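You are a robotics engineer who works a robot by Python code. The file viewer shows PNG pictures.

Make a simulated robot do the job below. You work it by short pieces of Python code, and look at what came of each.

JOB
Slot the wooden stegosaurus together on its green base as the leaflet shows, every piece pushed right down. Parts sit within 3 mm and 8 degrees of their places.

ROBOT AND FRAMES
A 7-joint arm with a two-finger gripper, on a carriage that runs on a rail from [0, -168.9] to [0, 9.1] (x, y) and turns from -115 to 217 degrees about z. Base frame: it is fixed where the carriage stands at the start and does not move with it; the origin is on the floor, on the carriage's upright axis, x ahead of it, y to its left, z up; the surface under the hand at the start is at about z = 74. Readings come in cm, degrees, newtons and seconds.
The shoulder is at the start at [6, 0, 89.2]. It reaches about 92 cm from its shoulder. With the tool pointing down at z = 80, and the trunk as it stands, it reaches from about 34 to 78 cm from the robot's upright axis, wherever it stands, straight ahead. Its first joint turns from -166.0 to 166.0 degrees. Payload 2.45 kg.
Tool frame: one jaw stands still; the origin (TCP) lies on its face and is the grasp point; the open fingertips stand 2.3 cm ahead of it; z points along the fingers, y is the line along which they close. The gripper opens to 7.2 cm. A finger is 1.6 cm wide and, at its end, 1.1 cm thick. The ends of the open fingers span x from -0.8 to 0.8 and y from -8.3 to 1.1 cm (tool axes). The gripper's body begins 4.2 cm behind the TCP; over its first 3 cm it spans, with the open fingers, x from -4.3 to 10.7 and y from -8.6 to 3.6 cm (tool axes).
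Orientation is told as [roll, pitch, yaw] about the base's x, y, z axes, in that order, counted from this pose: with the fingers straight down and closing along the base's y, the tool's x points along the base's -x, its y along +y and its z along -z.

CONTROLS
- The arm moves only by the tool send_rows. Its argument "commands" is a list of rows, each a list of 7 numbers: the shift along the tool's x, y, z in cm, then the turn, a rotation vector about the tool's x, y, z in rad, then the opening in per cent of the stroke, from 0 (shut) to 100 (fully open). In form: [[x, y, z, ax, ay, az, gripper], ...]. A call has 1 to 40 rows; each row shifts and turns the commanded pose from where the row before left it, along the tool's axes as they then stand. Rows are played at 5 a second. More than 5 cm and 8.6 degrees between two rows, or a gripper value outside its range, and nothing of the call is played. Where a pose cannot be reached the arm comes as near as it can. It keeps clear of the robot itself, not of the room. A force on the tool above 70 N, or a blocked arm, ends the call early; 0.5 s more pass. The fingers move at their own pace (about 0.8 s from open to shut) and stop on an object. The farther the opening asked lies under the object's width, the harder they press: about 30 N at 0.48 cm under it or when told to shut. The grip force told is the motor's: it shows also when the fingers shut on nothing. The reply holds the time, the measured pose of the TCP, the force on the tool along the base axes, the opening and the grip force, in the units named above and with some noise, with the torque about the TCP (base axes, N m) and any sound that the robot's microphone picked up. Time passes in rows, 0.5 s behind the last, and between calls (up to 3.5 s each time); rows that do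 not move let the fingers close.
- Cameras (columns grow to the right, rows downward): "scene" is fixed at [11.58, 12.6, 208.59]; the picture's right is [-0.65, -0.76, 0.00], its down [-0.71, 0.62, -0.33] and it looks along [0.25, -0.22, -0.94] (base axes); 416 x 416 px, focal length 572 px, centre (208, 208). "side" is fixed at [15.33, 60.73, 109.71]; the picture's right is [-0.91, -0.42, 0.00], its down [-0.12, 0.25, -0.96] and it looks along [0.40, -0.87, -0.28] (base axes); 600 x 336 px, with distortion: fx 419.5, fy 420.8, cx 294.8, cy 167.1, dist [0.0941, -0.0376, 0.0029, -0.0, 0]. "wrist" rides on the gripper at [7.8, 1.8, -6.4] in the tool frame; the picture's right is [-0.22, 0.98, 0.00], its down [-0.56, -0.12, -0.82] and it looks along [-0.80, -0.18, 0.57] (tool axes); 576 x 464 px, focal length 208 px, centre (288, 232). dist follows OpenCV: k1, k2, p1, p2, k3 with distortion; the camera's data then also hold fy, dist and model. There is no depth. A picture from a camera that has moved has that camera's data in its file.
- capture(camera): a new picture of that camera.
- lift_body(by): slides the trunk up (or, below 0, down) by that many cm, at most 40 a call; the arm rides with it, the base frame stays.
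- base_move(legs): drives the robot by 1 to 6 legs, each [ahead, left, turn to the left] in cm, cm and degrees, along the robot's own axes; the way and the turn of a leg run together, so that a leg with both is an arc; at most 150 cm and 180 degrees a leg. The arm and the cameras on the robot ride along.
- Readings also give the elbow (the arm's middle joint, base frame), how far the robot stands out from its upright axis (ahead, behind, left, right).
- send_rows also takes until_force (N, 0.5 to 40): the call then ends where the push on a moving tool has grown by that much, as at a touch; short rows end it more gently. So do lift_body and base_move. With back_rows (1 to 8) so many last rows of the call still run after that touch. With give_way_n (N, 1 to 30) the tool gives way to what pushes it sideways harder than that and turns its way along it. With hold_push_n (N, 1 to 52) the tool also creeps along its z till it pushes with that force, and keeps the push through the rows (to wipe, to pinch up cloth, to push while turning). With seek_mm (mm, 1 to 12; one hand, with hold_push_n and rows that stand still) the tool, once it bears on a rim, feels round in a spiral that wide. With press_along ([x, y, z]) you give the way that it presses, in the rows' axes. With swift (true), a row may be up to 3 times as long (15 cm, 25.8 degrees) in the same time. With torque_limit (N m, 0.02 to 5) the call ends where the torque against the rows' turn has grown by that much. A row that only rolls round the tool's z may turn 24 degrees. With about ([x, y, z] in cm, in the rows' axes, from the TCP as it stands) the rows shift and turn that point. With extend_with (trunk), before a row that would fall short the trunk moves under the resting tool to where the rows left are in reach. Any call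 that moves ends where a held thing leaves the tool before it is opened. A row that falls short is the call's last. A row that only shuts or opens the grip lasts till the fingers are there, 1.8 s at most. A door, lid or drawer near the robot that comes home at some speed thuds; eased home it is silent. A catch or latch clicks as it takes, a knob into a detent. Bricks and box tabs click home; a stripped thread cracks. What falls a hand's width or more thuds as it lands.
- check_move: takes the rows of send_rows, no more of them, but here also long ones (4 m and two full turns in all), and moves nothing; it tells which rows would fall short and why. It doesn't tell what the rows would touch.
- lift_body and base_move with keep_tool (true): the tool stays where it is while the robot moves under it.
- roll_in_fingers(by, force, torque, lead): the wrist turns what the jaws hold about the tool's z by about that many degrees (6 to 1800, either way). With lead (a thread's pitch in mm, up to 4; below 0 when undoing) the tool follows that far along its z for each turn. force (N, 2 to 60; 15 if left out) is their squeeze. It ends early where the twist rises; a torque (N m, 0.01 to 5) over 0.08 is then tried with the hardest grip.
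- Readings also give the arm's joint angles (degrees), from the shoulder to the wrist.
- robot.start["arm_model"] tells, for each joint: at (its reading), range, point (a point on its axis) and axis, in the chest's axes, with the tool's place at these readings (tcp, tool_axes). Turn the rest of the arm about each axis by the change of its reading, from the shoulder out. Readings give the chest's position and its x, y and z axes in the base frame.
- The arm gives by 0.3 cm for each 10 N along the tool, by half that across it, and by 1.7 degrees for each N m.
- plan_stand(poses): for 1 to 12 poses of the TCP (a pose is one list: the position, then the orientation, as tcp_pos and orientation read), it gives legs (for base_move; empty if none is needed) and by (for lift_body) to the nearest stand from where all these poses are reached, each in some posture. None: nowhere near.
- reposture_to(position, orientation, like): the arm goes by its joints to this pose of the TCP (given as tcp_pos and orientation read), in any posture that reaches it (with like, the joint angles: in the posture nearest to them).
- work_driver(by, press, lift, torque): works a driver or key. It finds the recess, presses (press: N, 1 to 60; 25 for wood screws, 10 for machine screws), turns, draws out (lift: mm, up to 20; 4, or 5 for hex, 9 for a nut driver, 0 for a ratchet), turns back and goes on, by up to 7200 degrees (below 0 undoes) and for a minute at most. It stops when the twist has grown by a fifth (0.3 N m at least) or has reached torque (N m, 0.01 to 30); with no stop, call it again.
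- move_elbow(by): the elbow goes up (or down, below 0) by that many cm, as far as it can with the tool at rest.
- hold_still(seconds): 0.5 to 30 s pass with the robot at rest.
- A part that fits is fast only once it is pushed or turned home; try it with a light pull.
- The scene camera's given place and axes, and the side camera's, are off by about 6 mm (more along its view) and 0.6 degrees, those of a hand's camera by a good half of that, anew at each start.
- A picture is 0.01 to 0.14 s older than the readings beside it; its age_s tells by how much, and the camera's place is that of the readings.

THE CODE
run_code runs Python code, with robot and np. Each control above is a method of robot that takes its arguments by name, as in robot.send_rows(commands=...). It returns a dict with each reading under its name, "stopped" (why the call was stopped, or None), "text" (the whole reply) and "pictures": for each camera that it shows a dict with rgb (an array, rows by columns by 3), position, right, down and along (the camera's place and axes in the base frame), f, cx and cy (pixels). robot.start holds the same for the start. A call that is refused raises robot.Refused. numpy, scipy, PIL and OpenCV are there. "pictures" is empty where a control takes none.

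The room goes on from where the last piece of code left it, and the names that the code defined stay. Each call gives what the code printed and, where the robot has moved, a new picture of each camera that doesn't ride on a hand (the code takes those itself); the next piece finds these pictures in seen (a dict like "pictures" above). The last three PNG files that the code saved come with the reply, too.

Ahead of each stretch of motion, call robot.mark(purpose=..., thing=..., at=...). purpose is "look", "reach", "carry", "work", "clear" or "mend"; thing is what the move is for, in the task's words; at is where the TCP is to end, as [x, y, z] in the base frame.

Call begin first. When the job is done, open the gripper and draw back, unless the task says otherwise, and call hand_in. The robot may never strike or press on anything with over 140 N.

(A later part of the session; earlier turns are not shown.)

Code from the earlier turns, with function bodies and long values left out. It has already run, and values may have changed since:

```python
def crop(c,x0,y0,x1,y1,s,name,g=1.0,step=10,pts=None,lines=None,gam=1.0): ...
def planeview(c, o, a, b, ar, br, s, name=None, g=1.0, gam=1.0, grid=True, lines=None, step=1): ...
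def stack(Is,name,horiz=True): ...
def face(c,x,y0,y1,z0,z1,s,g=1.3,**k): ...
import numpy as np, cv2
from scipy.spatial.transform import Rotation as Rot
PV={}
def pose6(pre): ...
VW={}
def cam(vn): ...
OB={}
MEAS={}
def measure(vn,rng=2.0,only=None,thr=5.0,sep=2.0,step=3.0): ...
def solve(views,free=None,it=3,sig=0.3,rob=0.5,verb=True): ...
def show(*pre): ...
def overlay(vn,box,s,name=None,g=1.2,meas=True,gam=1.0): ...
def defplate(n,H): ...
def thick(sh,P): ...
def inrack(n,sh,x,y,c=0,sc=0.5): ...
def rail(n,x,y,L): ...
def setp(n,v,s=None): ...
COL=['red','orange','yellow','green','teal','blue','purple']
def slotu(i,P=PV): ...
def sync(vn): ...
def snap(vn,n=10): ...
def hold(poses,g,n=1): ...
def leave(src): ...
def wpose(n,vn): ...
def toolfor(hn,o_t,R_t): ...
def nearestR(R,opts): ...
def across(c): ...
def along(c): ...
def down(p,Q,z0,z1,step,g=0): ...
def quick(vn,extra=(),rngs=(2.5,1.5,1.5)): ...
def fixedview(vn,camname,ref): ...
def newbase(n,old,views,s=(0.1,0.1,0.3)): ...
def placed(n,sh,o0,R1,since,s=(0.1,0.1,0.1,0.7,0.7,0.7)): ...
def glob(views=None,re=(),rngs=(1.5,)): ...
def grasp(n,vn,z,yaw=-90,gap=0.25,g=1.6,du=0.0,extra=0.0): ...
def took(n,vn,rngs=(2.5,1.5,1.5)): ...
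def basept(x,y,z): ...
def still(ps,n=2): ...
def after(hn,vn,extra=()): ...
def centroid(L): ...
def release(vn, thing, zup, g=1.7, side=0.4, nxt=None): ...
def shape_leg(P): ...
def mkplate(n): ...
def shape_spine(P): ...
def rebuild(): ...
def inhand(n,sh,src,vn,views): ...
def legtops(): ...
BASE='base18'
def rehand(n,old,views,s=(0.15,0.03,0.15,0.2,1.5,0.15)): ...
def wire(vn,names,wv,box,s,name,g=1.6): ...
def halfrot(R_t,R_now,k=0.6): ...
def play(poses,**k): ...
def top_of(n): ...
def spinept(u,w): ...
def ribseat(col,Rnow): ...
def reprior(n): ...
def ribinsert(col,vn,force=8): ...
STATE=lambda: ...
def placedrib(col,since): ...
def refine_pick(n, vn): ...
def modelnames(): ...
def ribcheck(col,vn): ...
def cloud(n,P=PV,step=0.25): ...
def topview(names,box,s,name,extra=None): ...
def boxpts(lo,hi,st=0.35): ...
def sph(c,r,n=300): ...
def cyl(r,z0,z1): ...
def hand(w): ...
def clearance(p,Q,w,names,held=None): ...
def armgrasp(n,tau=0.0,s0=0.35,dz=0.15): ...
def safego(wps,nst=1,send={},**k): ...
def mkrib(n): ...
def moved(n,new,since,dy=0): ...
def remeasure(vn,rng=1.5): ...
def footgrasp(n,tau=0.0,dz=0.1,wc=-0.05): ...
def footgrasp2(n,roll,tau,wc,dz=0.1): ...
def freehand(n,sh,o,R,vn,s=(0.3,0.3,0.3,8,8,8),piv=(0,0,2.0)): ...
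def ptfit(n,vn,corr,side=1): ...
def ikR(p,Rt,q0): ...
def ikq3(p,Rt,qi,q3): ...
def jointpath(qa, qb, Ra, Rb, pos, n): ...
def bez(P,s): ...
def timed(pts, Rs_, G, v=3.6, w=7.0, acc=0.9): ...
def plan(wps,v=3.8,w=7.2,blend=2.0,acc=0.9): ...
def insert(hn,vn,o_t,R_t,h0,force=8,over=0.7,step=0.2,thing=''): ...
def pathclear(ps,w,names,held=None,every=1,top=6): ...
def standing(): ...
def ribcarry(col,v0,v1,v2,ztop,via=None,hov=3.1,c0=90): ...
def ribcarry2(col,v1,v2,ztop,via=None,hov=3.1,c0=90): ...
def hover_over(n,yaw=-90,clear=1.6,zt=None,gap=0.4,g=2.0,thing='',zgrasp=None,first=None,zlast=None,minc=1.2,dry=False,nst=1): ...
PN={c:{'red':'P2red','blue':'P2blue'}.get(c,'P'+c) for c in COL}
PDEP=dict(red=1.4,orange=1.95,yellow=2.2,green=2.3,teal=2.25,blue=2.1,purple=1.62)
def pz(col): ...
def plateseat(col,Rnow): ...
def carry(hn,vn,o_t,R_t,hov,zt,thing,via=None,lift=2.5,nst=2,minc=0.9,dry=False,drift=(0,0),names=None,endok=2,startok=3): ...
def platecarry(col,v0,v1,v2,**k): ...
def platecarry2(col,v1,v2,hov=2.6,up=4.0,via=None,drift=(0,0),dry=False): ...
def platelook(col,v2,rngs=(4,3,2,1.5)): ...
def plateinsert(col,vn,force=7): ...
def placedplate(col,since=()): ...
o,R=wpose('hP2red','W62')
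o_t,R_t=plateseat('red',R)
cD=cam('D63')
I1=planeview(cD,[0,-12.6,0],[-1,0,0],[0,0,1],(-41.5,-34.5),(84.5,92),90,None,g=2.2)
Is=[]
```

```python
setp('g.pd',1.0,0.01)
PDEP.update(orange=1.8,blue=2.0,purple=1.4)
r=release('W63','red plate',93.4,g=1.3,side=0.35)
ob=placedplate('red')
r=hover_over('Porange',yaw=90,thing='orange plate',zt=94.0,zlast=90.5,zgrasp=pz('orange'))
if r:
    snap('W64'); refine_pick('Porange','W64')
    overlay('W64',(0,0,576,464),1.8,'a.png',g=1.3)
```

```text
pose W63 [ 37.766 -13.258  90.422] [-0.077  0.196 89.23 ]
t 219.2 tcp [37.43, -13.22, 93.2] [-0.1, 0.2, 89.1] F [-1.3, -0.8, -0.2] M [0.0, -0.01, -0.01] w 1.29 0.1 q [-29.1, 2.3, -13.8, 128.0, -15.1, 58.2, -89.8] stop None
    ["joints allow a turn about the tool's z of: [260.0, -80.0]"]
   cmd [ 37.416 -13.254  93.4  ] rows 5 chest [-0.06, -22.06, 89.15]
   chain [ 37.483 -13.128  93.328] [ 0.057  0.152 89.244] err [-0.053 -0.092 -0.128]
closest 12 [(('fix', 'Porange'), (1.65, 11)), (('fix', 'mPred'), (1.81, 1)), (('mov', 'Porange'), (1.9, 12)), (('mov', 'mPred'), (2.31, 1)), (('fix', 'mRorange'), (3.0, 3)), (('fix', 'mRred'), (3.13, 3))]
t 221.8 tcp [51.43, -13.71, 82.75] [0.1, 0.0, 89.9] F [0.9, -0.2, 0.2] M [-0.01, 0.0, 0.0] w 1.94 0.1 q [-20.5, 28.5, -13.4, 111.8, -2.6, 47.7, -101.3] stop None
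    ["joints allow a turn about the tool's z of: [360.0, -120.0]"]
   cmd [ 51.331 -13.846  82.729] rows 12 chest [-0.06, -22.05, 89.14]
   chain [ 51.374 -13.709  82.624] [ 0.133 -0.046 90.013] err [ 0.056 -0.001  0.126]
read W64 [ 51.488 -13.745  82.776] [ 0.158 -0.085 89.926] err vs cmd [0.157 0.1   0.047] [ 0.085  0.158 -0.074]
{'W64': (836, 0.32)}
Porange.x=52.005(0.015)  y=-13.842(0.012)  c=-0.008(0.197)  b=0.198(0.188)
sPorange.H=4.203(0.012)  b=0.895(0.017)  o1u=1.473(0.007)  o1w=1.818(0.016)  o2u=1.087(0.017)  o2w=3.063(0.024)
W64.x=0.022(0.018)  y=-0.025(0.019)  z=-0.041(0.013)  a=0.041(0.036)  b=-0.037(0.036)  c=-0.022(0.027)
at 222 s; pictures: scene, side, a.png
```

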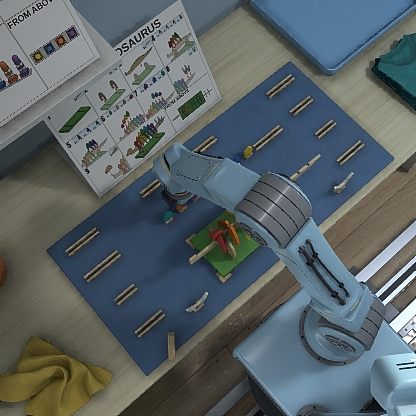

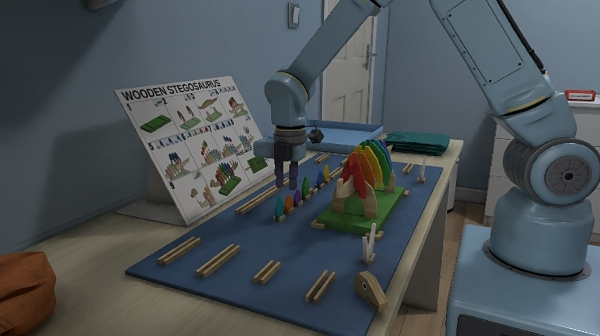

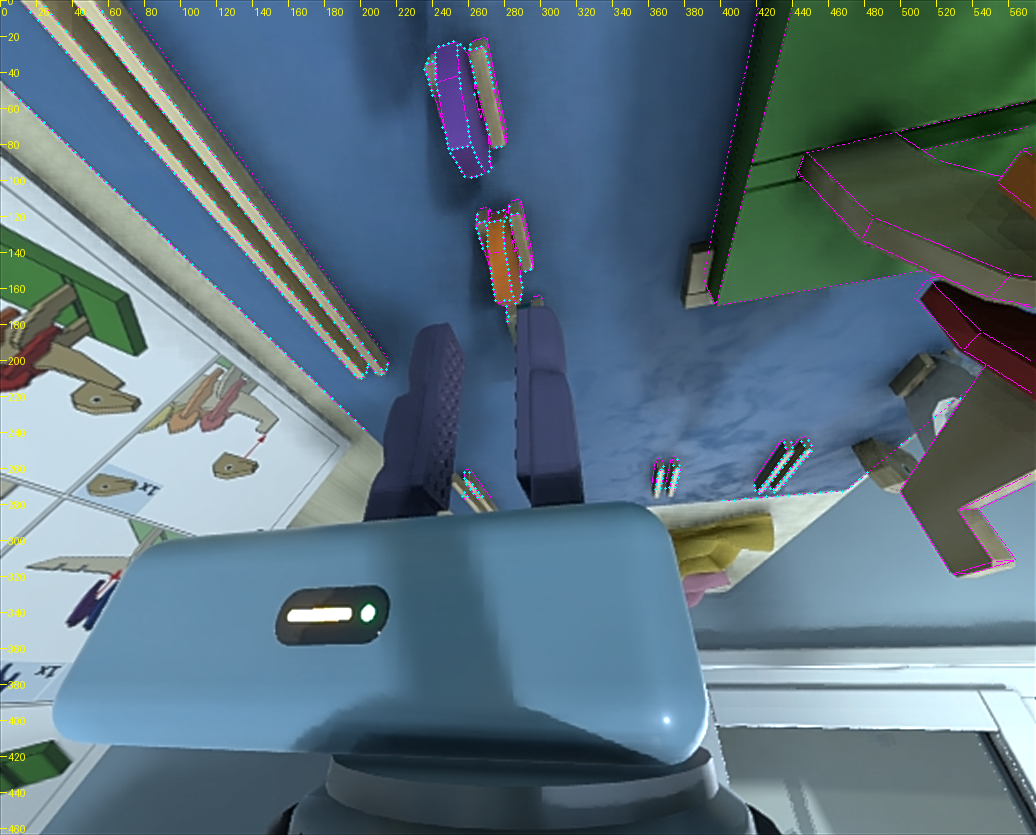

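```python
platecarry('orange','W64','W65','W66',hov=2.8)
```

```text
pose W64 [ 51.51  -13.77   82.735] [ 0.121 -0.126 89.904]
t 223.6 tcp [51.76, -13.9, 79.34] [-0.3, 0.2, 90.2] F [4.2, 0.1, -0.6] M [0.05, -0.15, 0.01] w 0.6 28.9 q [-19.4, 31.8, -12.1, 113.4, -0.1, 41.2, -100.5] stop None
    ["joints allow a turn about the tool's z of: [360.0, -120.0]"]
   cmd [ 51.72  -13.842  79.348] rows 5 chest [-0.04, -22.05, 89.14]
   chain [ 51.583 -13.785  79.237] [ 0.012  0.08  90.11 ] err [ 0.177 -0.115  0.103]
read W65 [ 51.676 -13.872  79.445] [-0.362  0.178 90.285] err vs cmd [-0.044 -0.03   0.097] [-0.177 -0.363  0.286]
{'W65': (628, 0.23)}
{'W65': (633, 0.23)}
in hand [-0.127 -0.25   4.777] moved [-0.059  0.037 -0.024] [ 0.064 -0.376  0.541]
hPorange.x=-0.079(0.032)  y=0.024(0.012)  z=-0.024(0.043)  a=-0.183(0.194)  b=-0.063(0.283)  c=-0.287(0.149)
pose W65 [ 51.666 -13.918  79.397] [-0.362  0.177 90.245]
closest 17 [(('held', 'mRorange'), (0.94, 15)), (('held', 'Pteal'), (1.42, 1)), (('held', 'Ppurple'), (1.59, 1)), (('held', 'mPred'), (1.76, 17)), (('held', 'mRyellow'), (2.0, 15)), (('fix', 'Pteal'), (2.32, 1))]
t 227.1 tcp [37.7, -16.63, 94.65] [0.3, 0.3, 89.3] F [0.1, 0.0, 0.1] M [-0.01, 0.02, 0.0] w 0.6 28.7 q [-22.3, 0.6, -12.6, 127.2, -16.6, 61.5, -96.1] stop None
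    ['mean force: [-0.04, -0.02, -0.25]', "joints allow a turn about the tool's z of: [260.0, -70.0]"]
   cmd [ 37.673 -16.665  94.633] rows 17 chest [-0.06, -22.06, 89.14]
   chain [ 37.683 -16.524  94.561] [ 0.191  0.149 89.309] err [ 0.017 -0.106  0.089]
read W66 [ 37.663 -16.602  94.692] [ 0.335  0.23  89.234] err vs cmd [-0.01   0.063  0.059] [ 0.016  0.52  -0.213]
{'W66': (1015, 0.22)}
hPorange.x=-0.080(0.031)  y=0.026(0.012)  z=-0.041(0.042)  a=-0.271(0.170)  b=-0.108(0.260)  c=-0.306(0.148)
mspine.x=-0.121(0.022)  y=0.033(0.028)  z=0.073(0.029)  a=-0.150(0.177)  b=-0.044(0.186)  c=-0.568(0.157)
mRorange.x=-0.033(0.014)  y=0.011(0.025)  z=-0.037(0.032)  a=0.618(0.237)  b=-0.052(0.265)  c=0.251(0.278)
W66.x=-0.016(0.016)  y=-0.025(0.016)  z=-0.035(0.014)  a=0.056(0.037)  b=-0.000(0.034)  c=0.011(0.031)
plate [ 37.862 -16.514  89.894] seat [ 37.963 -16.511  87.105] diff [-0.101 -0.004  2.789] [ 0.118  0.607 -0.009]
at 227 s; pictures: scene, side, a.png
```

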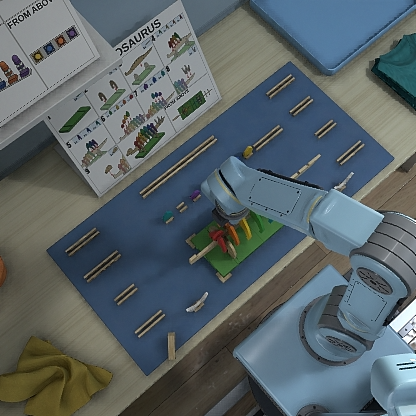

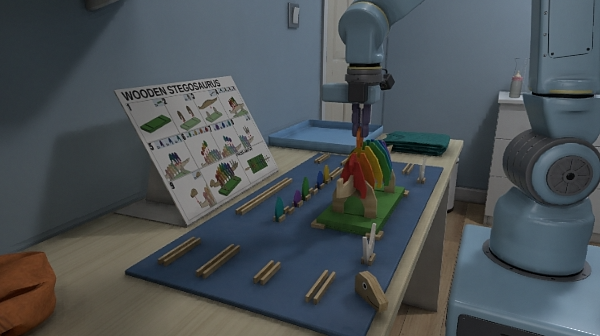

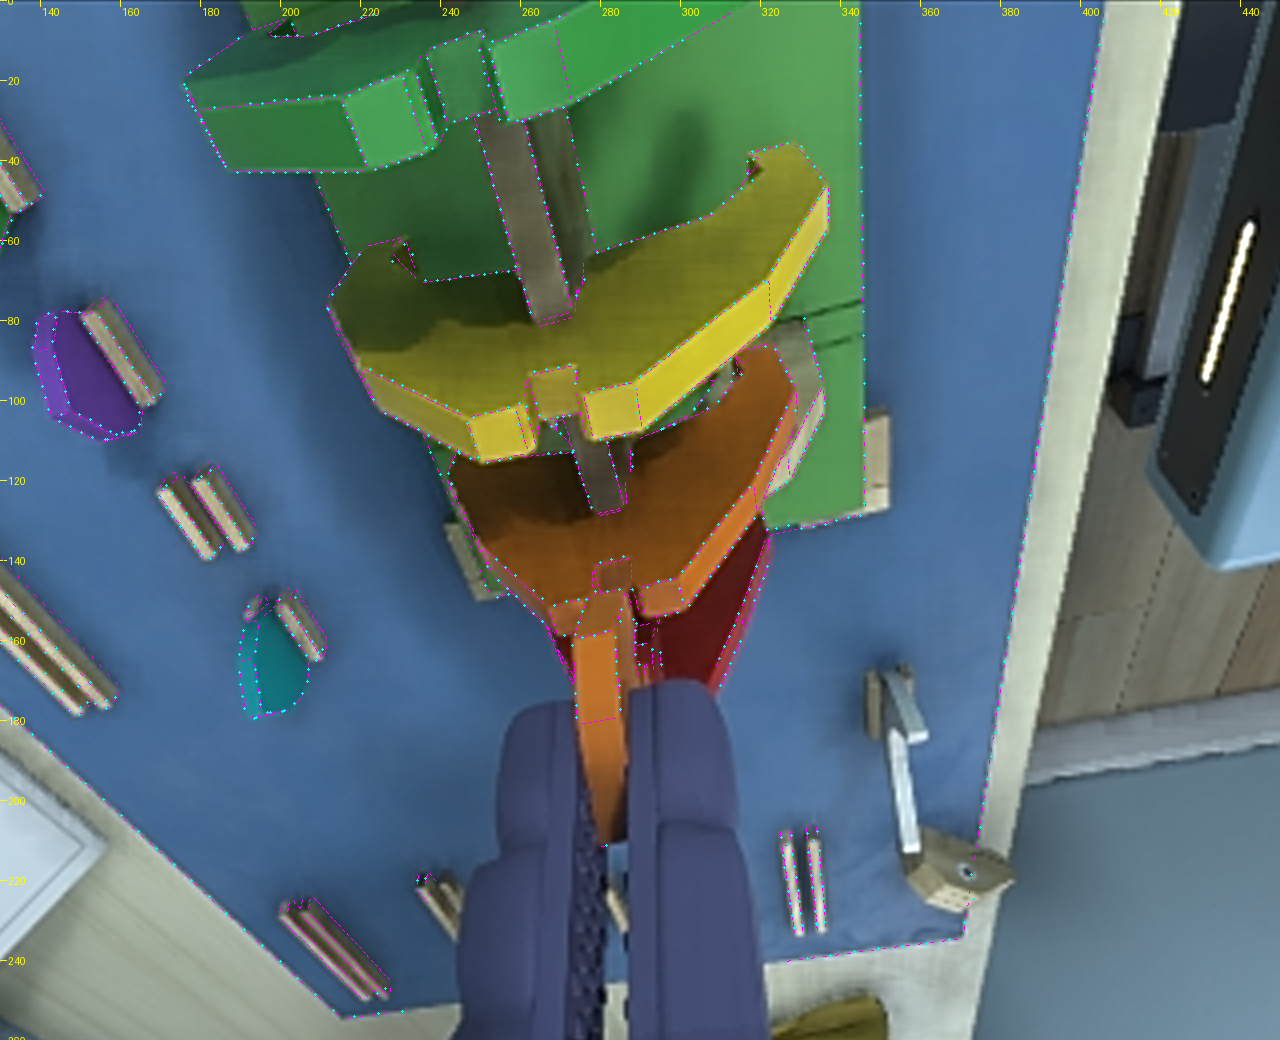

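```python
def plateinsert(col,vn,force=7):
    hn='h'+PN[col];o,R=wpose(hn,vn);o_t,R_t=plateseat(col,R);hs=PV['g.pd'];piv=o_t+[0,0,hs]
    R_h=halfrot(R_t,R);o_t=piv-R_h[:,1]*hs
    return insert(hn,vn,o_t,R_h,2.3,force=force,over=0.7,step=0.22,thing='press the %s plate down onto the %s rib'%(col,col))
r=plateinsert('orange','W66');platelook('orange','W67',(3,2,1.5))
```

```text
pose W66 [ 37.647 -16.627  94.657] [ 0.336  0.175 89.244]
to [ 37.713 -16.616  91.866] [-0.029  0.241 89.249] shift [ 0.066  0.01  -2.791] [-0.071 -0.364  0.006]
t 230.7 tcp [37.81, -16.69, 91.64] [-0.2, 0.1, 89.2] F [-0.8, 0.0, 2.1] M [0.06, 0.01, 0.01] w 0.6 28.9 q [-21.8, 3.1, -12.5, 130.4, -13.6, 54.0, -94.8] stop stopped in row 15: the force on the tool changed by as much as was asked; the commanded pose now lies on the row's line, as far along as the tool got
    ["joints allow a turn about the tool's z of: [270.0, -80.0]", "stopped in row 15: the force on the tool changed by as much as was asked; the commanded pose now lies on the row's line, as far along as the tool got"]
   cmd [ 37.81 -16.69  91.64] rows 16 chest [-0.06, -22.06, 89.13]
   chain [ 37.758 -16.512  91.64 ] [-0.174  0.215 89.314] err [ 0.052 -0.178  0.   ]
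height over seat -0.22616336819105243
read W67 [ 37.802 -16.653  91.794] [-0.286  0.074 89.293] err vs cmd [-0.008  0.037  0.154] [ 0.025 -0.086  0.093]
{'W67': (1109, 0.23)}
hPorange.x=-0.084(0.032)  y=0.024(0.012)  z=-0.031(0.043)  a=-0.177(0.186)  b=-0.050(0.271)  c=-0.283(0.149)
mspine.x=-0.094(0.022)  y=-0.118(0.020)  z=0.059(0.025)  a=-0.216(0.157)  b=0.223(0.196)  c=-0.261(0.126)
mRorange.x=-0.003(0.016)  y=0.036(0.029)  z=-0.034(0.029)  a=1.810(0.484)  b=0.283(0.366)  c=0.533(0.629)
W67.x=0.013(0.014)  y=-0.074(0.014)  z=-0.027(0.012)  a=-0.004(0.036)  b=-0.027(0.032)  c=-0.051(0.031)
plate [ 38.093 -16.607  86.998] seat [ 38.031 -16.685  87.086] diff [ 0.062  0.077 -0.088] [ 0.148 -0.136 -0.479]
at 231 s; pictures: scene, side, a.png
```

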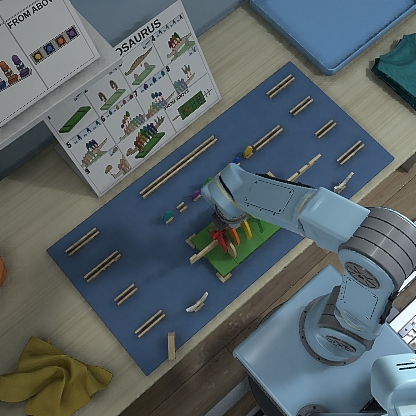

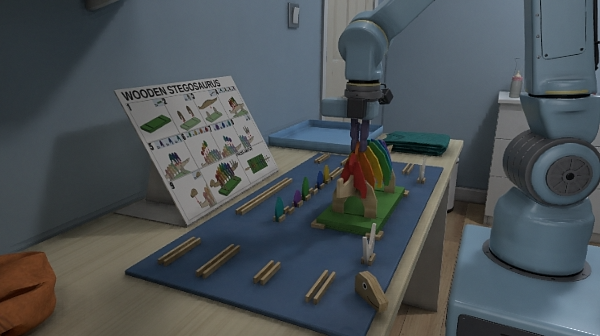

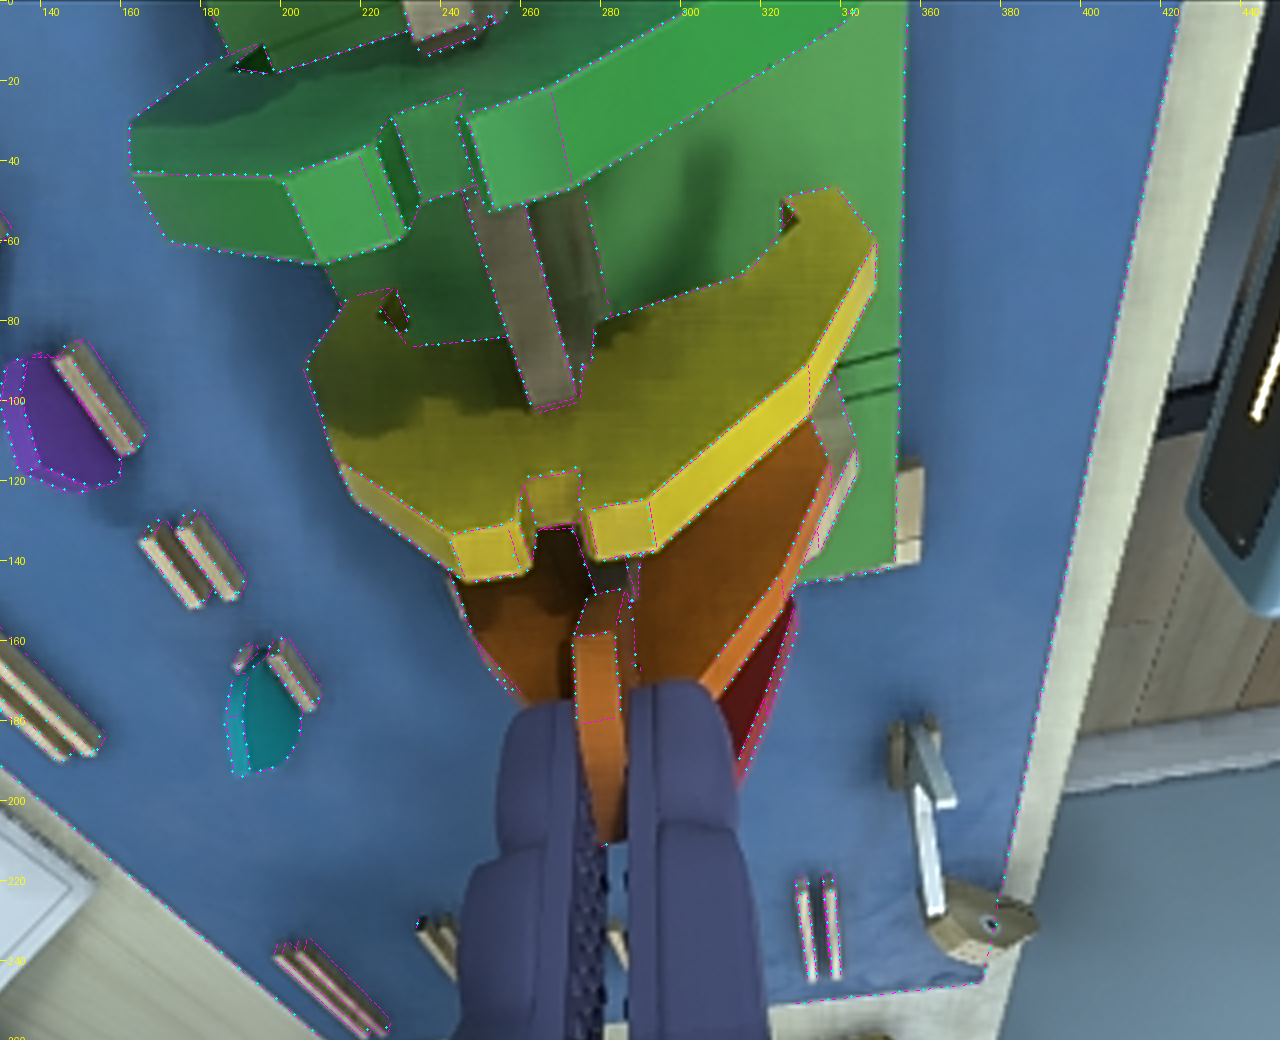

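```python
def nextplate(prev,vprev,col,vn,**k):
    hn='h'+PN[prev];o,R=wpose(hn,vprev);top=o[2]+PV['sP'+prev+'.H']
    r=release(vprev,'%s plate'%prev,top+2.3+1.5,g=1.3,side=0.35)
    placedplate(prev)
    r=hover_over(PN[col],yaw=90,thing='%s plate'%col,zgrasp=pz(col),**{**dict(zt=top+2.3+2.3,zlast=91.5),**k})
    if r:
        snap(vn); refine_pick(PN[col],vn)
        overlay(vn,(0,0,576,464),1.8,'a.png',g=1.3)
nextplate('orange','W67','yellow','W68',zlast=92.5)
```

```text
pose W67 [ 37.816 -16.727  91.767] [-0.312  0.078 89.241]
t 232.4 tcp [37.33, -16.5, 94.71] [-0.2, 0.1, 89.2] F [0.4, 0.0, 0.2] M [0.02, 0.01, -0.02] w 1.26 0.1 q [-21.9, -0.2, -12.1, 127.5, -16.8, 61.3, -95.7] stop None
    ["joints allow a turn about the tool's z of: [260.0, -70.0]"]
   cmd [ 37.466 -16.722  95.001] rows 5 chest [-0.06, -22.06, 89.13]
   chain [ 37.416 -16.5    94.875] [-0.174  0.215 89.314] err [-0.086  0.    -0.165]
closest 15 [(('fix', 'Pyellow'), (1.65, 14)), (('fix', 'mPorange'), (1.67, 1)), (('mov', 'Pyellow'), (1.9, 15)), (('mov', 'mPorange'), (2.12, 1)), (('fix', 'mRgreen'), (3.04, 4)), (('fix', 'mRyellow'), (3.23, 4))]
t 235.7 tcp [51.27, -35.76, 83.54] [-0.1, 0.5, 90.3] F [0.5, -0.1, 0.1] M [0.0, 0.01, -0.02] w 1.99 0.1 q [2.5, 29.3, -19.0, 109.5, -0.3, 50.1, -132.1] stop None
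    ["joints allow a turn about the tool's z of: [360.0, -90.0]"]
   cmd [ 51.318 -35.855  83.457] rows 15 chest [-0.06, -22.06, 89.19]
   chain [ 51.264 -35.643  83.342] [ 0.14   0.135 90.072] err [ 0.006 -0.117  0.198]
read W68 [ 51.248 -35.771  83.627] [-0.12   0.489 90.272] err vs cmd [-0.07   0.084  0.17 ] [-0.488 -0.121  0.273]
{'W68': (1103, 0.62)}
Pyellow.x=51.999(0.012)  y=-35.851(0.011)  c=-0.173(0.157)  b=0.156(0.120)
sPyellow.H=4.919(0.012)  b=0.872(0.016)  o1u=1.486(0.007)  o1w=2.080(0.029)  o2u=1.131(0.017)  o2w=3.542(0.029)
W68.x=-0.007(0.017)  y=-0.030(0.020)  z=-0.030(0.019)  a=-0.027(0.051)  b=-0.005(0.050)  c=-0.051(0.043)
at 236 s; pictures: scene, side, a.png
```

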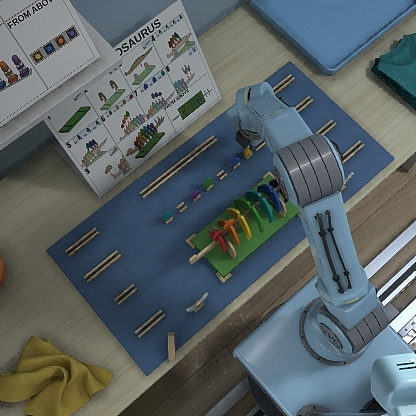

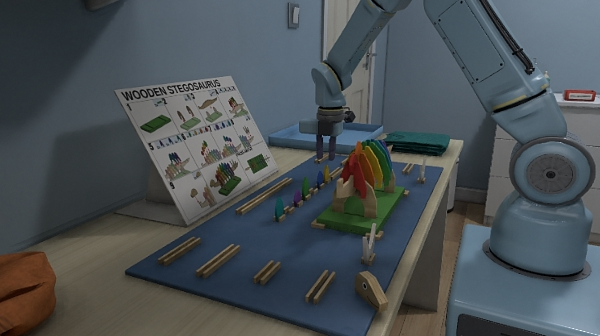

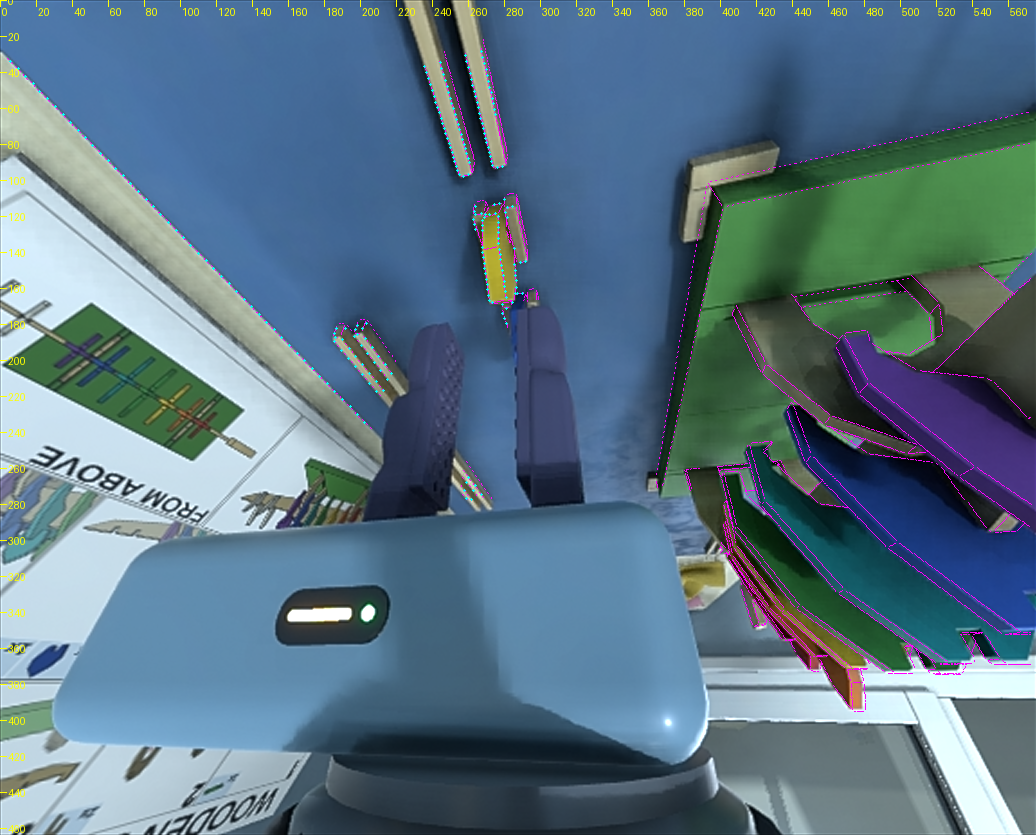

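```python
def quick2(vn,extra=(),rngs=(2.5,1.5,1.5),skip=()):
    fr=set(VW[vn]['pn'])
    for rng in rngs:
        measure(vn,rng)
        for o in list(MEAS[vn]):
            if o in skip: MEAS[vn].pop(o)
        solve([vn],free=lambda n:n in fr or n.split('.')[0] in extra,rob=rng/3,verb=rng==rngs[-1])
def took(n,vn,rngs=(2.5,1.5,1.5)):
    snap(vn);leave(n);OB[n].views.discard(vn);h='h'+n
    inhand(h,OB[n].sh,n,vn,[vn]);quick2(vn,(h,),rngs,skip=modelnames())
    o0,R0_,_,_=OB[n].fn(PV);o,R=wpose(h,vn);print('in hand',OB[h].fn(PV)[0],'moved',o-o0,np.degrees(Rot.from_matrix(R@R0_.T).as_rotvec()));show(h)
platecarry('yellow','W68','W69','W70',hov=2.8)
```

```text
pose W68 [ 51.241 -35.802  83.597] [-0.125  0.516 90.221]
t 237.6 tcp [51.76, -35.74, 79.57] [-0.1, -0.1, 89.7] F [0.6, 0.2, 0.7] M [0.01, 0.0, 0.03] w 0.6 29.2 q [4.5, 33.6, -16.7, 110.2, 3.6, 44.4, -131.8] stop None
    ["joints allow a turn about the tool's z of: [360.0, -90.0]"]
   cmd [ 51.712 -35.851  79.68 ] rows 5 chest [-0.06, -22.06, 89.19]
   chain [ 51.716 -35.667  79.423] [ 0.266 -0.379 89.849] err [ 0.044 -0.073  0.147]
read W69 [ 51.758 -35.773  79.631] [-0.095 -0.137 89.752] err vs cmd [ 0.046  0.077 -0.049] [ 0.137 -0.095 -0.248]
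{'W69': (270, 0.2)}
{'W69': (269, 0.2)}
in hand [ 0.001 -0.236  4.952] moved [ 0.003  0.041 -0.025] [ 0.087 -0.119  0.147]
hPyellow.x=-0.076(0.033)  y=0.034(0.011)  z=-0.018(0.045)  a=-0.233(0.181)  b=-0.162(0.279)  c=-0.271(0.149)
pose W69 [ 51.749 -35.813  79.587] [-0.195 -0.063 89.702]
closest 20 [(('held', 'mRyellow'), (0.95, 18)), (('held', 'mPorange'), (1.23, 20)), (('held', 'P2blue'), (1.32, 1)), (('held', 'mRgreen'), (2.12, 18)), (('fix', 'P2blue'), (2.13, 1)), (('mov', 'P2blue'), (2.14, 1))]
t 241.7 tcp [37.66, -19.93, 95.6] [0.1, 0.3, 88.3] F [-0.8, 0.5, -0.4] M [0.01, 0.0, 0.02] w 0.6 29.0 q [-15.3, -0.7, -11.4, 126.6, -17.6, 63.4, -101.3] stop None
    ['mean force: [0.25, -0.17, -0.25]', "joints allow a turn about the tool's z of: [270.0, -70.0]"]
   cmd [ 37.743 -19.85   95.506] rows 20 chest [-0.05, -22.06, 89.14]
   chain [ 37.798 -19.829  95.542] [ 0.237 -0.279 88.257] err [-0.138 -0.101  0.058]
read W70 [ 37.743 -19.939  95.685] [ 0.038  0.221 88.295] err vs cmd [-0.    -0.089  0.179] [-0.189  0.277  0.186]
{'W70': (1009, 0.22)}
hPyellow.x=-0.089(0.034)  y=0.035(0.011)  z=-0.029(0.035)  a=-0.191(0.174)  b=-0.186(0.256)  c=-0.276(0.148)
mspine.x=-0.100(0.020)  y=0.009(0.030)  z=0.075(0.030)  a=-0.071(0.180)  b=-0.138(0.186)  c=-0.393(0.152)
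mRyellow.x=-0.009(0.013)  y=0.026(0.026)  z=-0.003(0.031)  a=0.716(0.232)  b=0.182(0.256)  c=-2.633(0.266)
W70.x=0.031(0.016)  y=-0.040(0.017)  z=-0.040(0.015)  a=0.061(0.037)  b=0.011(0.036)  c=-0.036(0.030)
plate [ 38.007 -19.986  90.704] seat [ 37.964 -19.731  87.774] diff [ 0.043 -0.254  2.93 ] [-0.105  0.245  0.246]
at 242 s; pictures: scene, side, a.png
```

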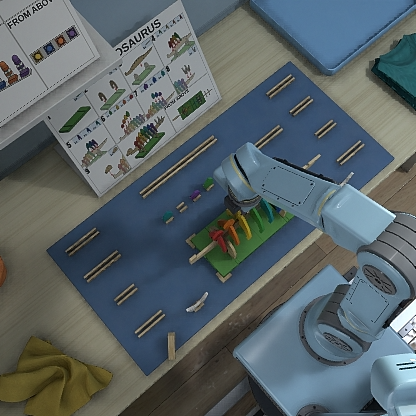

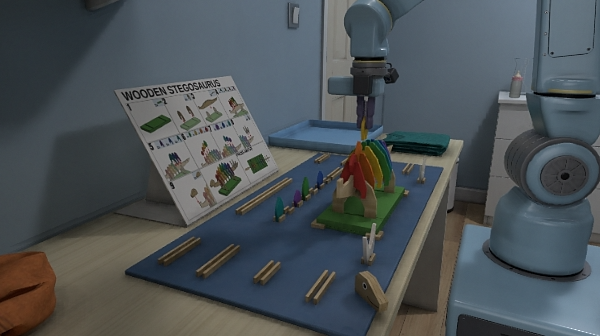

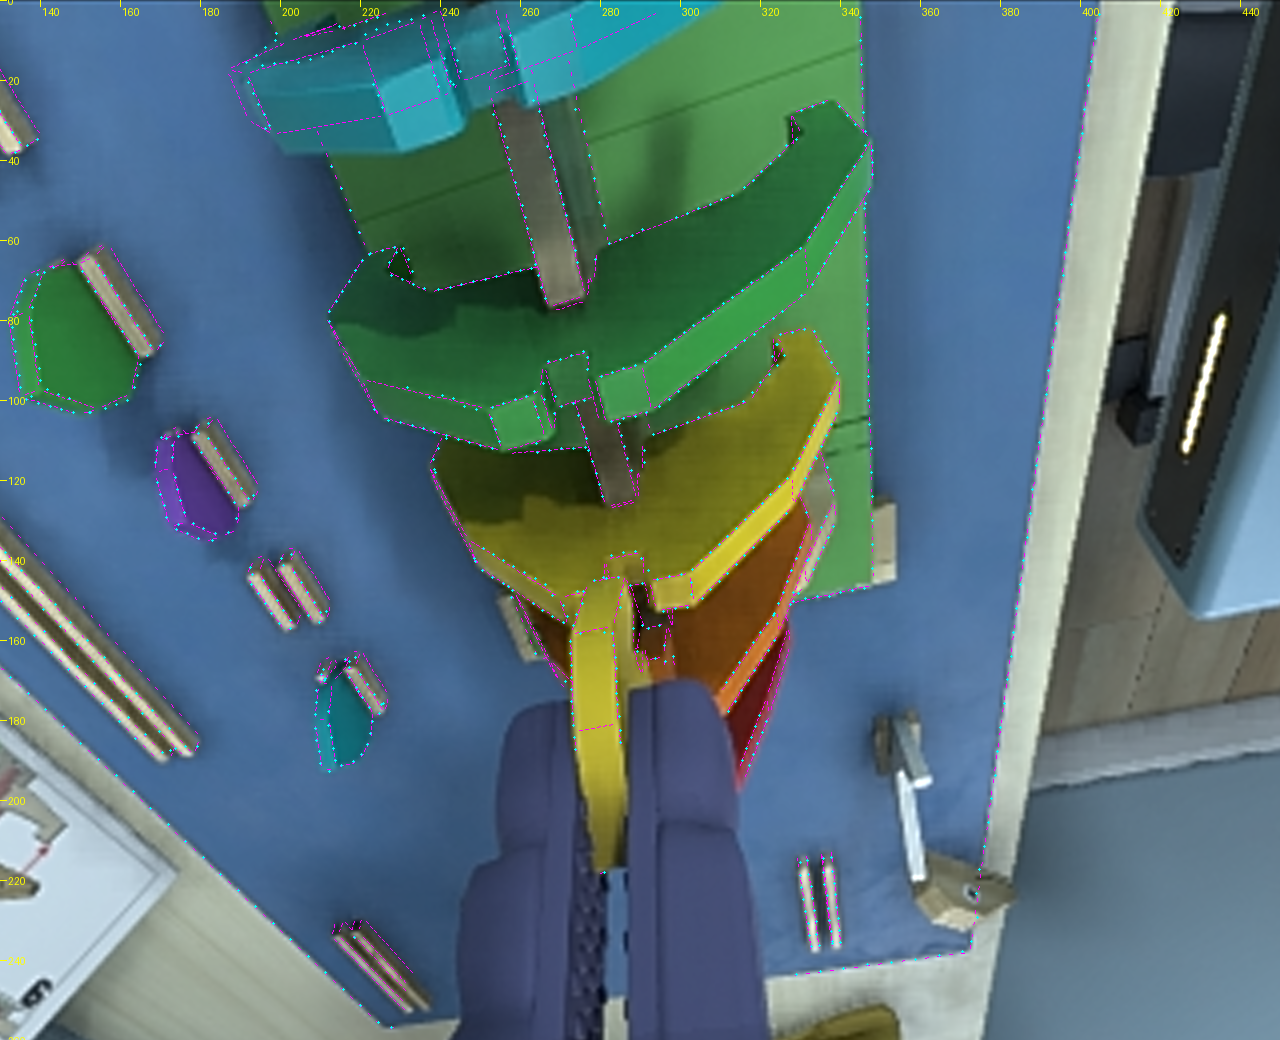

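```python
def resetribs():
    for c in COL:
        for k in pose6('mR'+c): PV[k]=0.0
    PV['mRyellow.c']=-2.6
    for n in modelnames():
        if n.startswith('mP'):
            for k in pose6(n): PV[k]=0.0
def fitmodel(vn,hn=None,first=(5,4,3)):
    resetribs();ex=((hn,) if hn else ())
    quick(vn,ex+('mspine','mlegL','mlegR',BASE),first);quick(vn,ex+modelnames(),(3,2,1.5))
def platelook(col,v2,rngs=None,new=True):
    hn='h'+PN[col]
    if new: snap(v2);OB[hn].views.add(v2);reprior('mspine')
    fitmodel(v2,hn)
    show(hn,'mspine','mR'+col,v2);o,R=wpose(hn,v2);o_t,R_t=plateseat(col,R);print('plate',o,'seat',o_t,'diff',o-o_t,np.degrees(Rot.from_matrix(R@R_t.T).as_rotvec()))
    overlay(v2,(130,0,450,260),4.0,'a.png',g=1.3);return o-o_t
d=platelook('yellow','W70',new=False);show('mRteal')
if abs(d[1]+0.25)<0.08 and abs(d[0]-0.04)<0.08:
    r=plateinsert('yellow','W70');platelook('yellow','W71')
```

```text
{'W70': (1049, 0.24)}
{'W70': (1084, 0.21)}
hPyellow.x=-0.089(0.034)  y=0.036(0.011)  z=-0.030(0.035)  a=-0.189(0.180)  b=-0.185(0.257)  c=-0.276(0.149)
mspine.x=-0.103(0.020)  y=0.033(0.028)  z=0.072(0.029)  a=-0.208(0.178)  b=-0.107(0.190)  c=-0.370(0.152)
mRyellow.x=-0.006(0.013)  y=0.002(0.025)  z=-0.010(0.031)  a=0.824(0.229)  b=0.191(0.259)  c=-2.621(0.263)
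W70.x=0.031(0.016)  y=-0.042(0.017)  z=-0.040(0.015)  a=0.066(0.037)  b=0.011(0.036)  c=-0.035(0.030)
plate [ 38.007 -19.987  90.704] seat [ 37.967 -19.72   87.757] diff [ 0.04  -0.267  2.947] [-0.1    0.243  0.218]
mRteal.x=0.001(0.020)  y=-0.020(0.023)  z=0.018(0.034)  a=0.333(0.204)  b=-0.390(0.332)  c=-0.057(0.203)
pose W70 [ 37.774 -19.981  95.644] [ 0.051  0.156 88.26 ]
to [ 37.719 -19.719  92.697] [-0.093  0.091 88.129] shift [-0.055  0.262 -2.948] [ 0.06  -0.146 -0.131]
t 245.4 tcp [37.58, -19.56, 92.6] [-0.4, -0.1, 88.2] F [-0.2, -0.1, 1.1] M [-0.01, -0.03, 0.0] w 0.6 29.2 q [-15.2, 1.7, -11.1, 130.3, -14.2, 55.7, -99.5] stop stopped in row 16: the force on the tool changed by as much as was asked; the commanded pose now lies on the row's line, as far along as the tool got
    ["joints allow a turn about the tool's z of: [270.0, -70.0]", "stopped in row 16: the force on the tool changed by as much as was asked; the commanded pose now lies on the row's line, as far along as the tool got"]
   cmd [ 37.58 -19.56  92.6 ] rows 16 chest [-0.06, -22.06, 89.14]
   chain [ 37.732 -19.54   92.6  ] [ 0.094 -0.344 88.125] err [-0.152 -0.02   0.   ]
height over seat -0.09658035772571338
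read W71 [ 37.648 -19.571  92.645] [-0.327 -0.154 88.294] err vs cmd [ 0.068 -0.011  0.045] [0.056 0.072 0.094]
{'W71': (1118, 0.27)}
{'W71': (1148, 0.22)}
hPyellow.x=-0.061(0.034)  y=0.044(0.011)  z=-0.036(0.035)  a=-0.203(0.174)  b=-0.009(0.279)  c=-0.262(0.148)
mspine.x=-0.103(0.017)  y=0.056(0.021)  z=0.061(0.025)  a=-0.217(0.170)  b=-0.243(0.153)  c=-0.466(0.148)
mRyellow.x=-0.013(0.014)  y=0.004(0.020)  z=-0.027(0.028)  a=0.796(0.299)  b=-0.120(0.238)  c=-2.289(0.308)
W71.x=0.013(0.014)  y=-0.054(0.015)  z=-0.079(0.013)  a=0.062(0.036)  b=0.054(0.034)  c=-0.027(0.029)
plate [ 37.913 -19.641  87.633] seat [ 37.935 -19.692  87.728] diff [-0.022  0.052 -0.094] [ 0.083 -0.071  0.14 ]
at 245 s; pictures: scene, side, a.png
```

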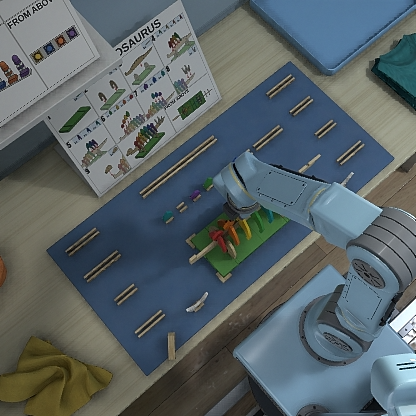

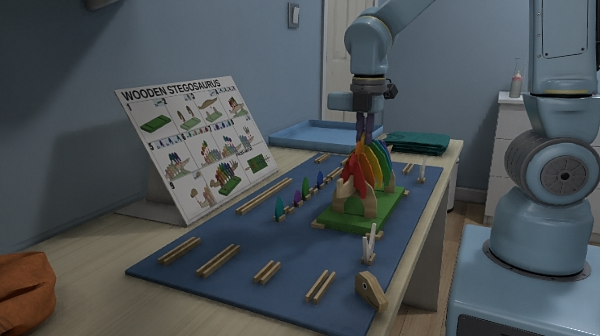

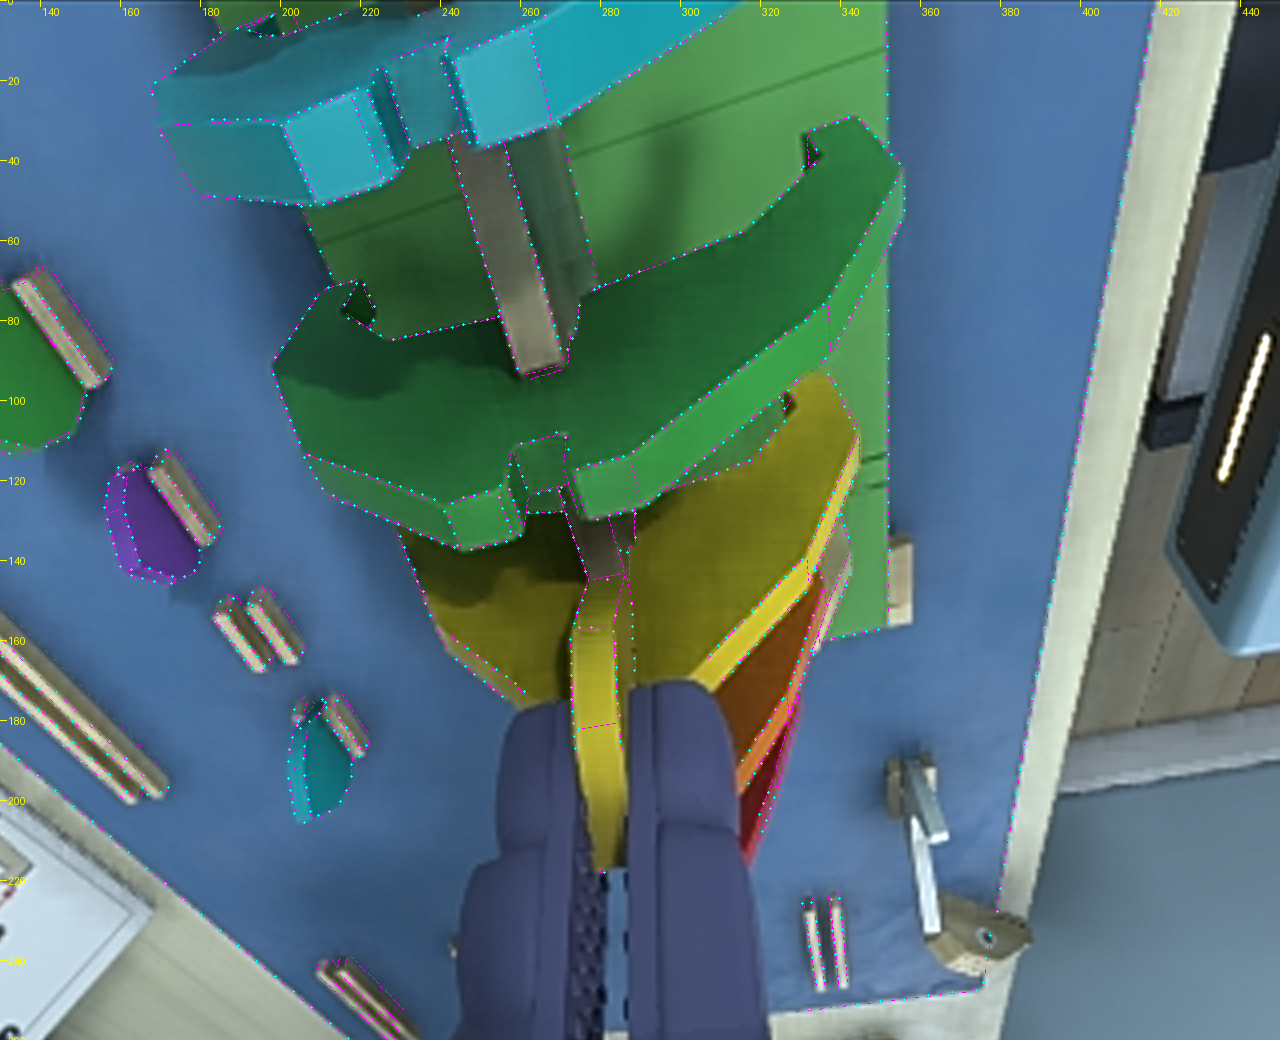

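```python
nextplate('yellow','W71','green','W72',zlast=92.5)
```

```text
pose W71 [ 37.661 -19.626  92.566] [-0.271 -0.214 88.267]
t 247.0 tcp [37.23, -19.64, 96.25] [-0.4, -0.1, 88.2] F [0.9, 0.4, -0.2] M [0.04, -0.03, -0.02] w 1.27 0.1 q [-15.4, -1.9, -10.7, 126.8, -17.7, 64.2, -100.9] stop None
    ["joints allow a turn about the tool's z of: [270.0, -70.0]"]
   cmd [ 37.311 -19.615  96.352] rows 5 chest [-0.07, -22.06, 89.14]
   chain [ 37.406 -19.537  96.389] [ 0.094 -0.344 88.125] err [-0.176 -0.103 -0.139]
closest 12 [(('fix', 'mPyellow'), (1.64, 3)), (('fix', 'Pgreen'), (1.65, 11)), (('mov', 'Pgreen'), (1.9, 12)), (('mov', 'mPyellow'), (2.17, 1)), (('fix', 'mPorange'), (3.79, 1)), (('mov', 'mPorange'), (4.06, 1))]
t 249.4 tcp [51.11, -22.7, 83.89] [0.3, -0.3, 89.9] F [0.6, 0.1, -0.2] M [0.01, -0.04, 0.0] w 1.94 0.1 q [-6.7, 26.0, -10.0, 113.0, -5.8, 48.7, -110.1] stop None
    ["joints allow a turn about the tool's z of: [360.0, -110.0]"]
   cmd [ 51.318 -22.628  84.14 ] rows 12 chest [-0.05, -22.06, 89.14]
   chain [ 51.328 -22.554  84.081] [ 0.361 -0.141 89.86 ] err [-0.218 -0.146 -0.191]
read W72 [ 51.211 -22.722  84.044] [ 0.295 -0.301 89.865] err vs cmd [-0.107 -0.094 -0.095] [ 0.301  0.295 -0.134]
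{'W72': (1106, 0.31)}
Pgreen.x=51.977(0.013)  y=-22.621(0.010)  c=-0.181(0.195)  b=0.327(0.139)
sPgreen.H=5.591(0.012)  b=0.844(0.019)  o1u=1.468(0.007)  o1w=2.281(0.026)  o2u=1.129(0.012)  o2w=3.998(0.026)
W72.x=0.043(0.016)  y=0.017(0.017)  z=-0.043(0.014)  a=0.020(0.038)  b=-0.007(0.043)  c=0.029(0.031)
at 249 s; pictures: scene, side, a.png
```

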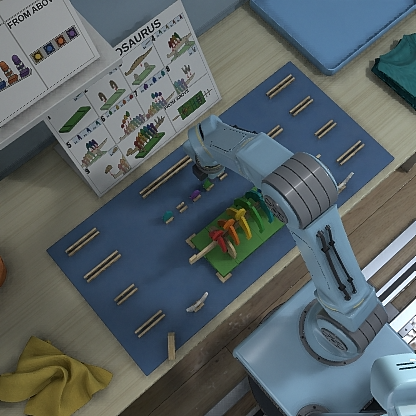

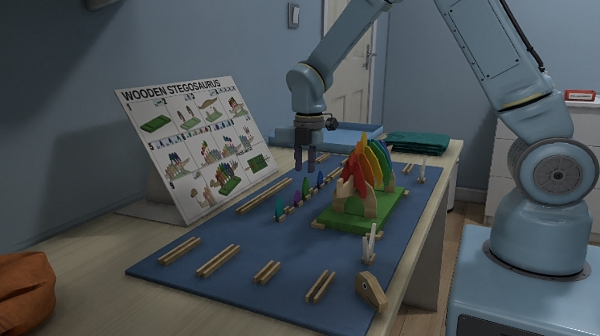

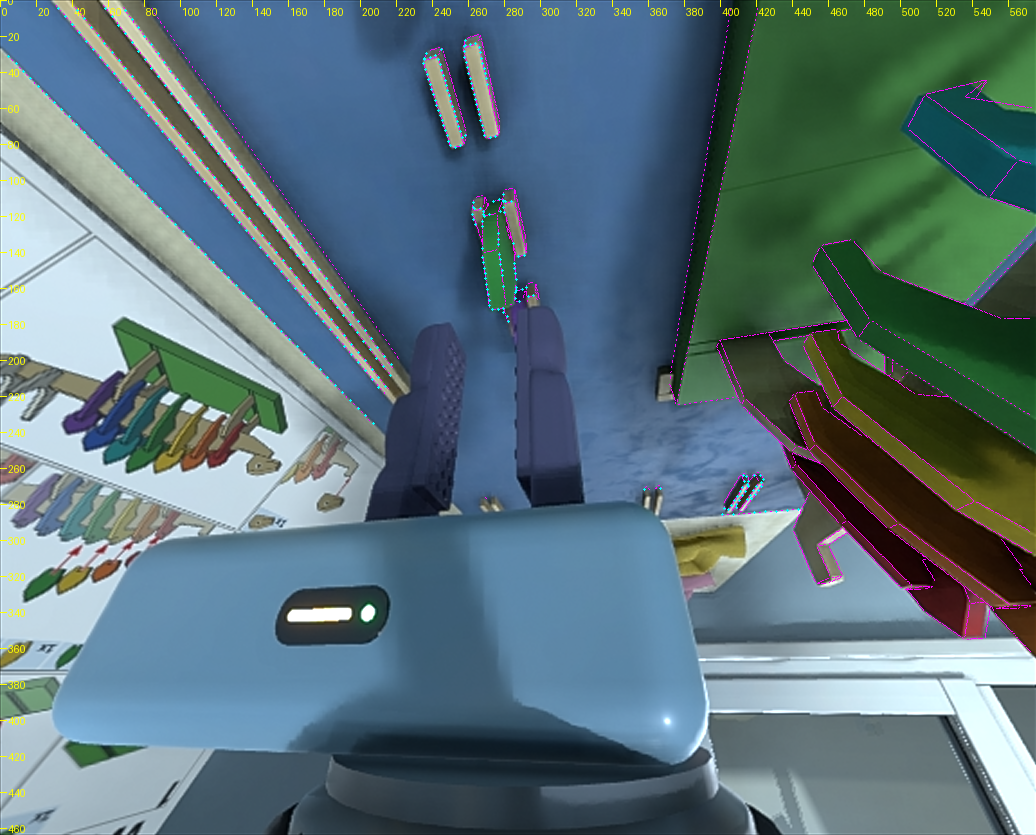

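```python
platecarry('green','W72','W73','W74',hov=2.8,up=4.3)
```

```text
pose W72 [ 51.253 -22.705  84.001] [ 0.289 -0.321 89.895]
t 251.2 tcp [51.7, -22.63, 80.12] [0.1, 0.3, 89.9] F [-0.4, -0.9, 0.1] M [-0.05, -0.01, 0.02] w 0.6 28.4 q [-7.6, 30.4, -10.8, 113.9, -2.3, 42.4, -109.7] stop None
    ["joints allow a turn about the tool's z of: [360.0, -110.0]"]
   cmd [ 51.705 -22.621  80.253] rows 5 chest [-0.06, -22.06, 89.18]
   chain [ 51.775 -22.483  80.331] [ 0.073  0.18  89.966] err [-0.075 -0.147 -0.211]
read W73 [ 51.774 -22.618  80.265] [ 0.086  0.262 89.911] err vs cmd [0.069 0.003 0.012] [-0.262  0.086 -0.089]
{'W73': (436, 0.15)}
{'W73': (437, 0.15)}
in hand [-0.05  -0.243  5.6  ] moved [ 0.016  0.021 -0.018] [ 0.045 -0.065  0.391]
hPgreen.x=-0.026(0.038)  y=0.027(0.012)  z=-0.002(0.050)  a=-0.189(0.171)  b=-0.020(0.287)  c=-0.291(0.149)
pose W73 [ 51.757 -22.627  80.244] [ 0.072  0.238 89.92 ]
closest 18 [(('held', 'mRgreen'), (0.92, 18)), (('held', 'mPyellow'), (0.97, 16)), (('held', 'Ppurple'), (1.64, 1)), (('held', 'mRyellow'), (2.29, 16)), (('held', 'mRteal'), (2.34, 18)), (('fix', 'Ppurple'), (2.66, 1))]
t 255.0 tcp [37.66, -22.95, 96.37] [-0.2, 0.3, 89.4] F [-0.2, -0.8, 0.3] M [-0.03, 0.01, 0.03] w 0.6 28.6 q [-9.7, -1.5, -11.0, 126.3, -18.2, 64.4, -107.7] stop None
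    ['mean force: [0.33, 0.02, -0.24]', "joints allow a turn about the tool's z of: [280.0, -60.0]"]
   cmd [ 37.666 -22.882  96.288] rows 18 chest [-0.06, -22.06, 89.18]
   chain [ 37.684 -22.765  96.374] [-0.189  0.224 89.413] err [-0.024 -0.185 -0.004]
read W74 [ 37.662 -22.942  96.365] [-0.222  0.298 89.358] err vs cmd [-0.003 -0.06   0.077] [-0.017 -0.032 -0.009]
{'W74': (965, 0.25)}
{'W74': (999, 0.2)}
hPgreen.x=-0.042(0.033)  y=0.029(0.011)  z=-0.026(0.045)  a=-0.145(0.154)  b=0.069(0.271)  c=-0.297(0.148)
mspine.x=-0.092(0.024)  y=0.039(0.029)  z=0.063(0.029)  a=-0.225(0.179)  b=-0.065(0.226)  c=-0.322(0.145)
mRgreen.x=-0.009(0.013)  y=0.028(0.024)  z=0.004(0.030)  a=0.497(0.216)  b=0.211(0.269)  c=0.075(0.186)
W74.x=0.012(0.016)  y=0.008(0.018)  z=-0.023(0.015)  a=0.024(0.036)  b=-0.043(0.036)  c=0.021(0.027)
plate [ 37.946 -22.904  90.767] seat [ 37.961 -22.868  87.901] diff [-0.014 -0.035  2.866] [-0.082 -0.118 -0.039]
at 255 s; pictures: scene, side, a.png
```

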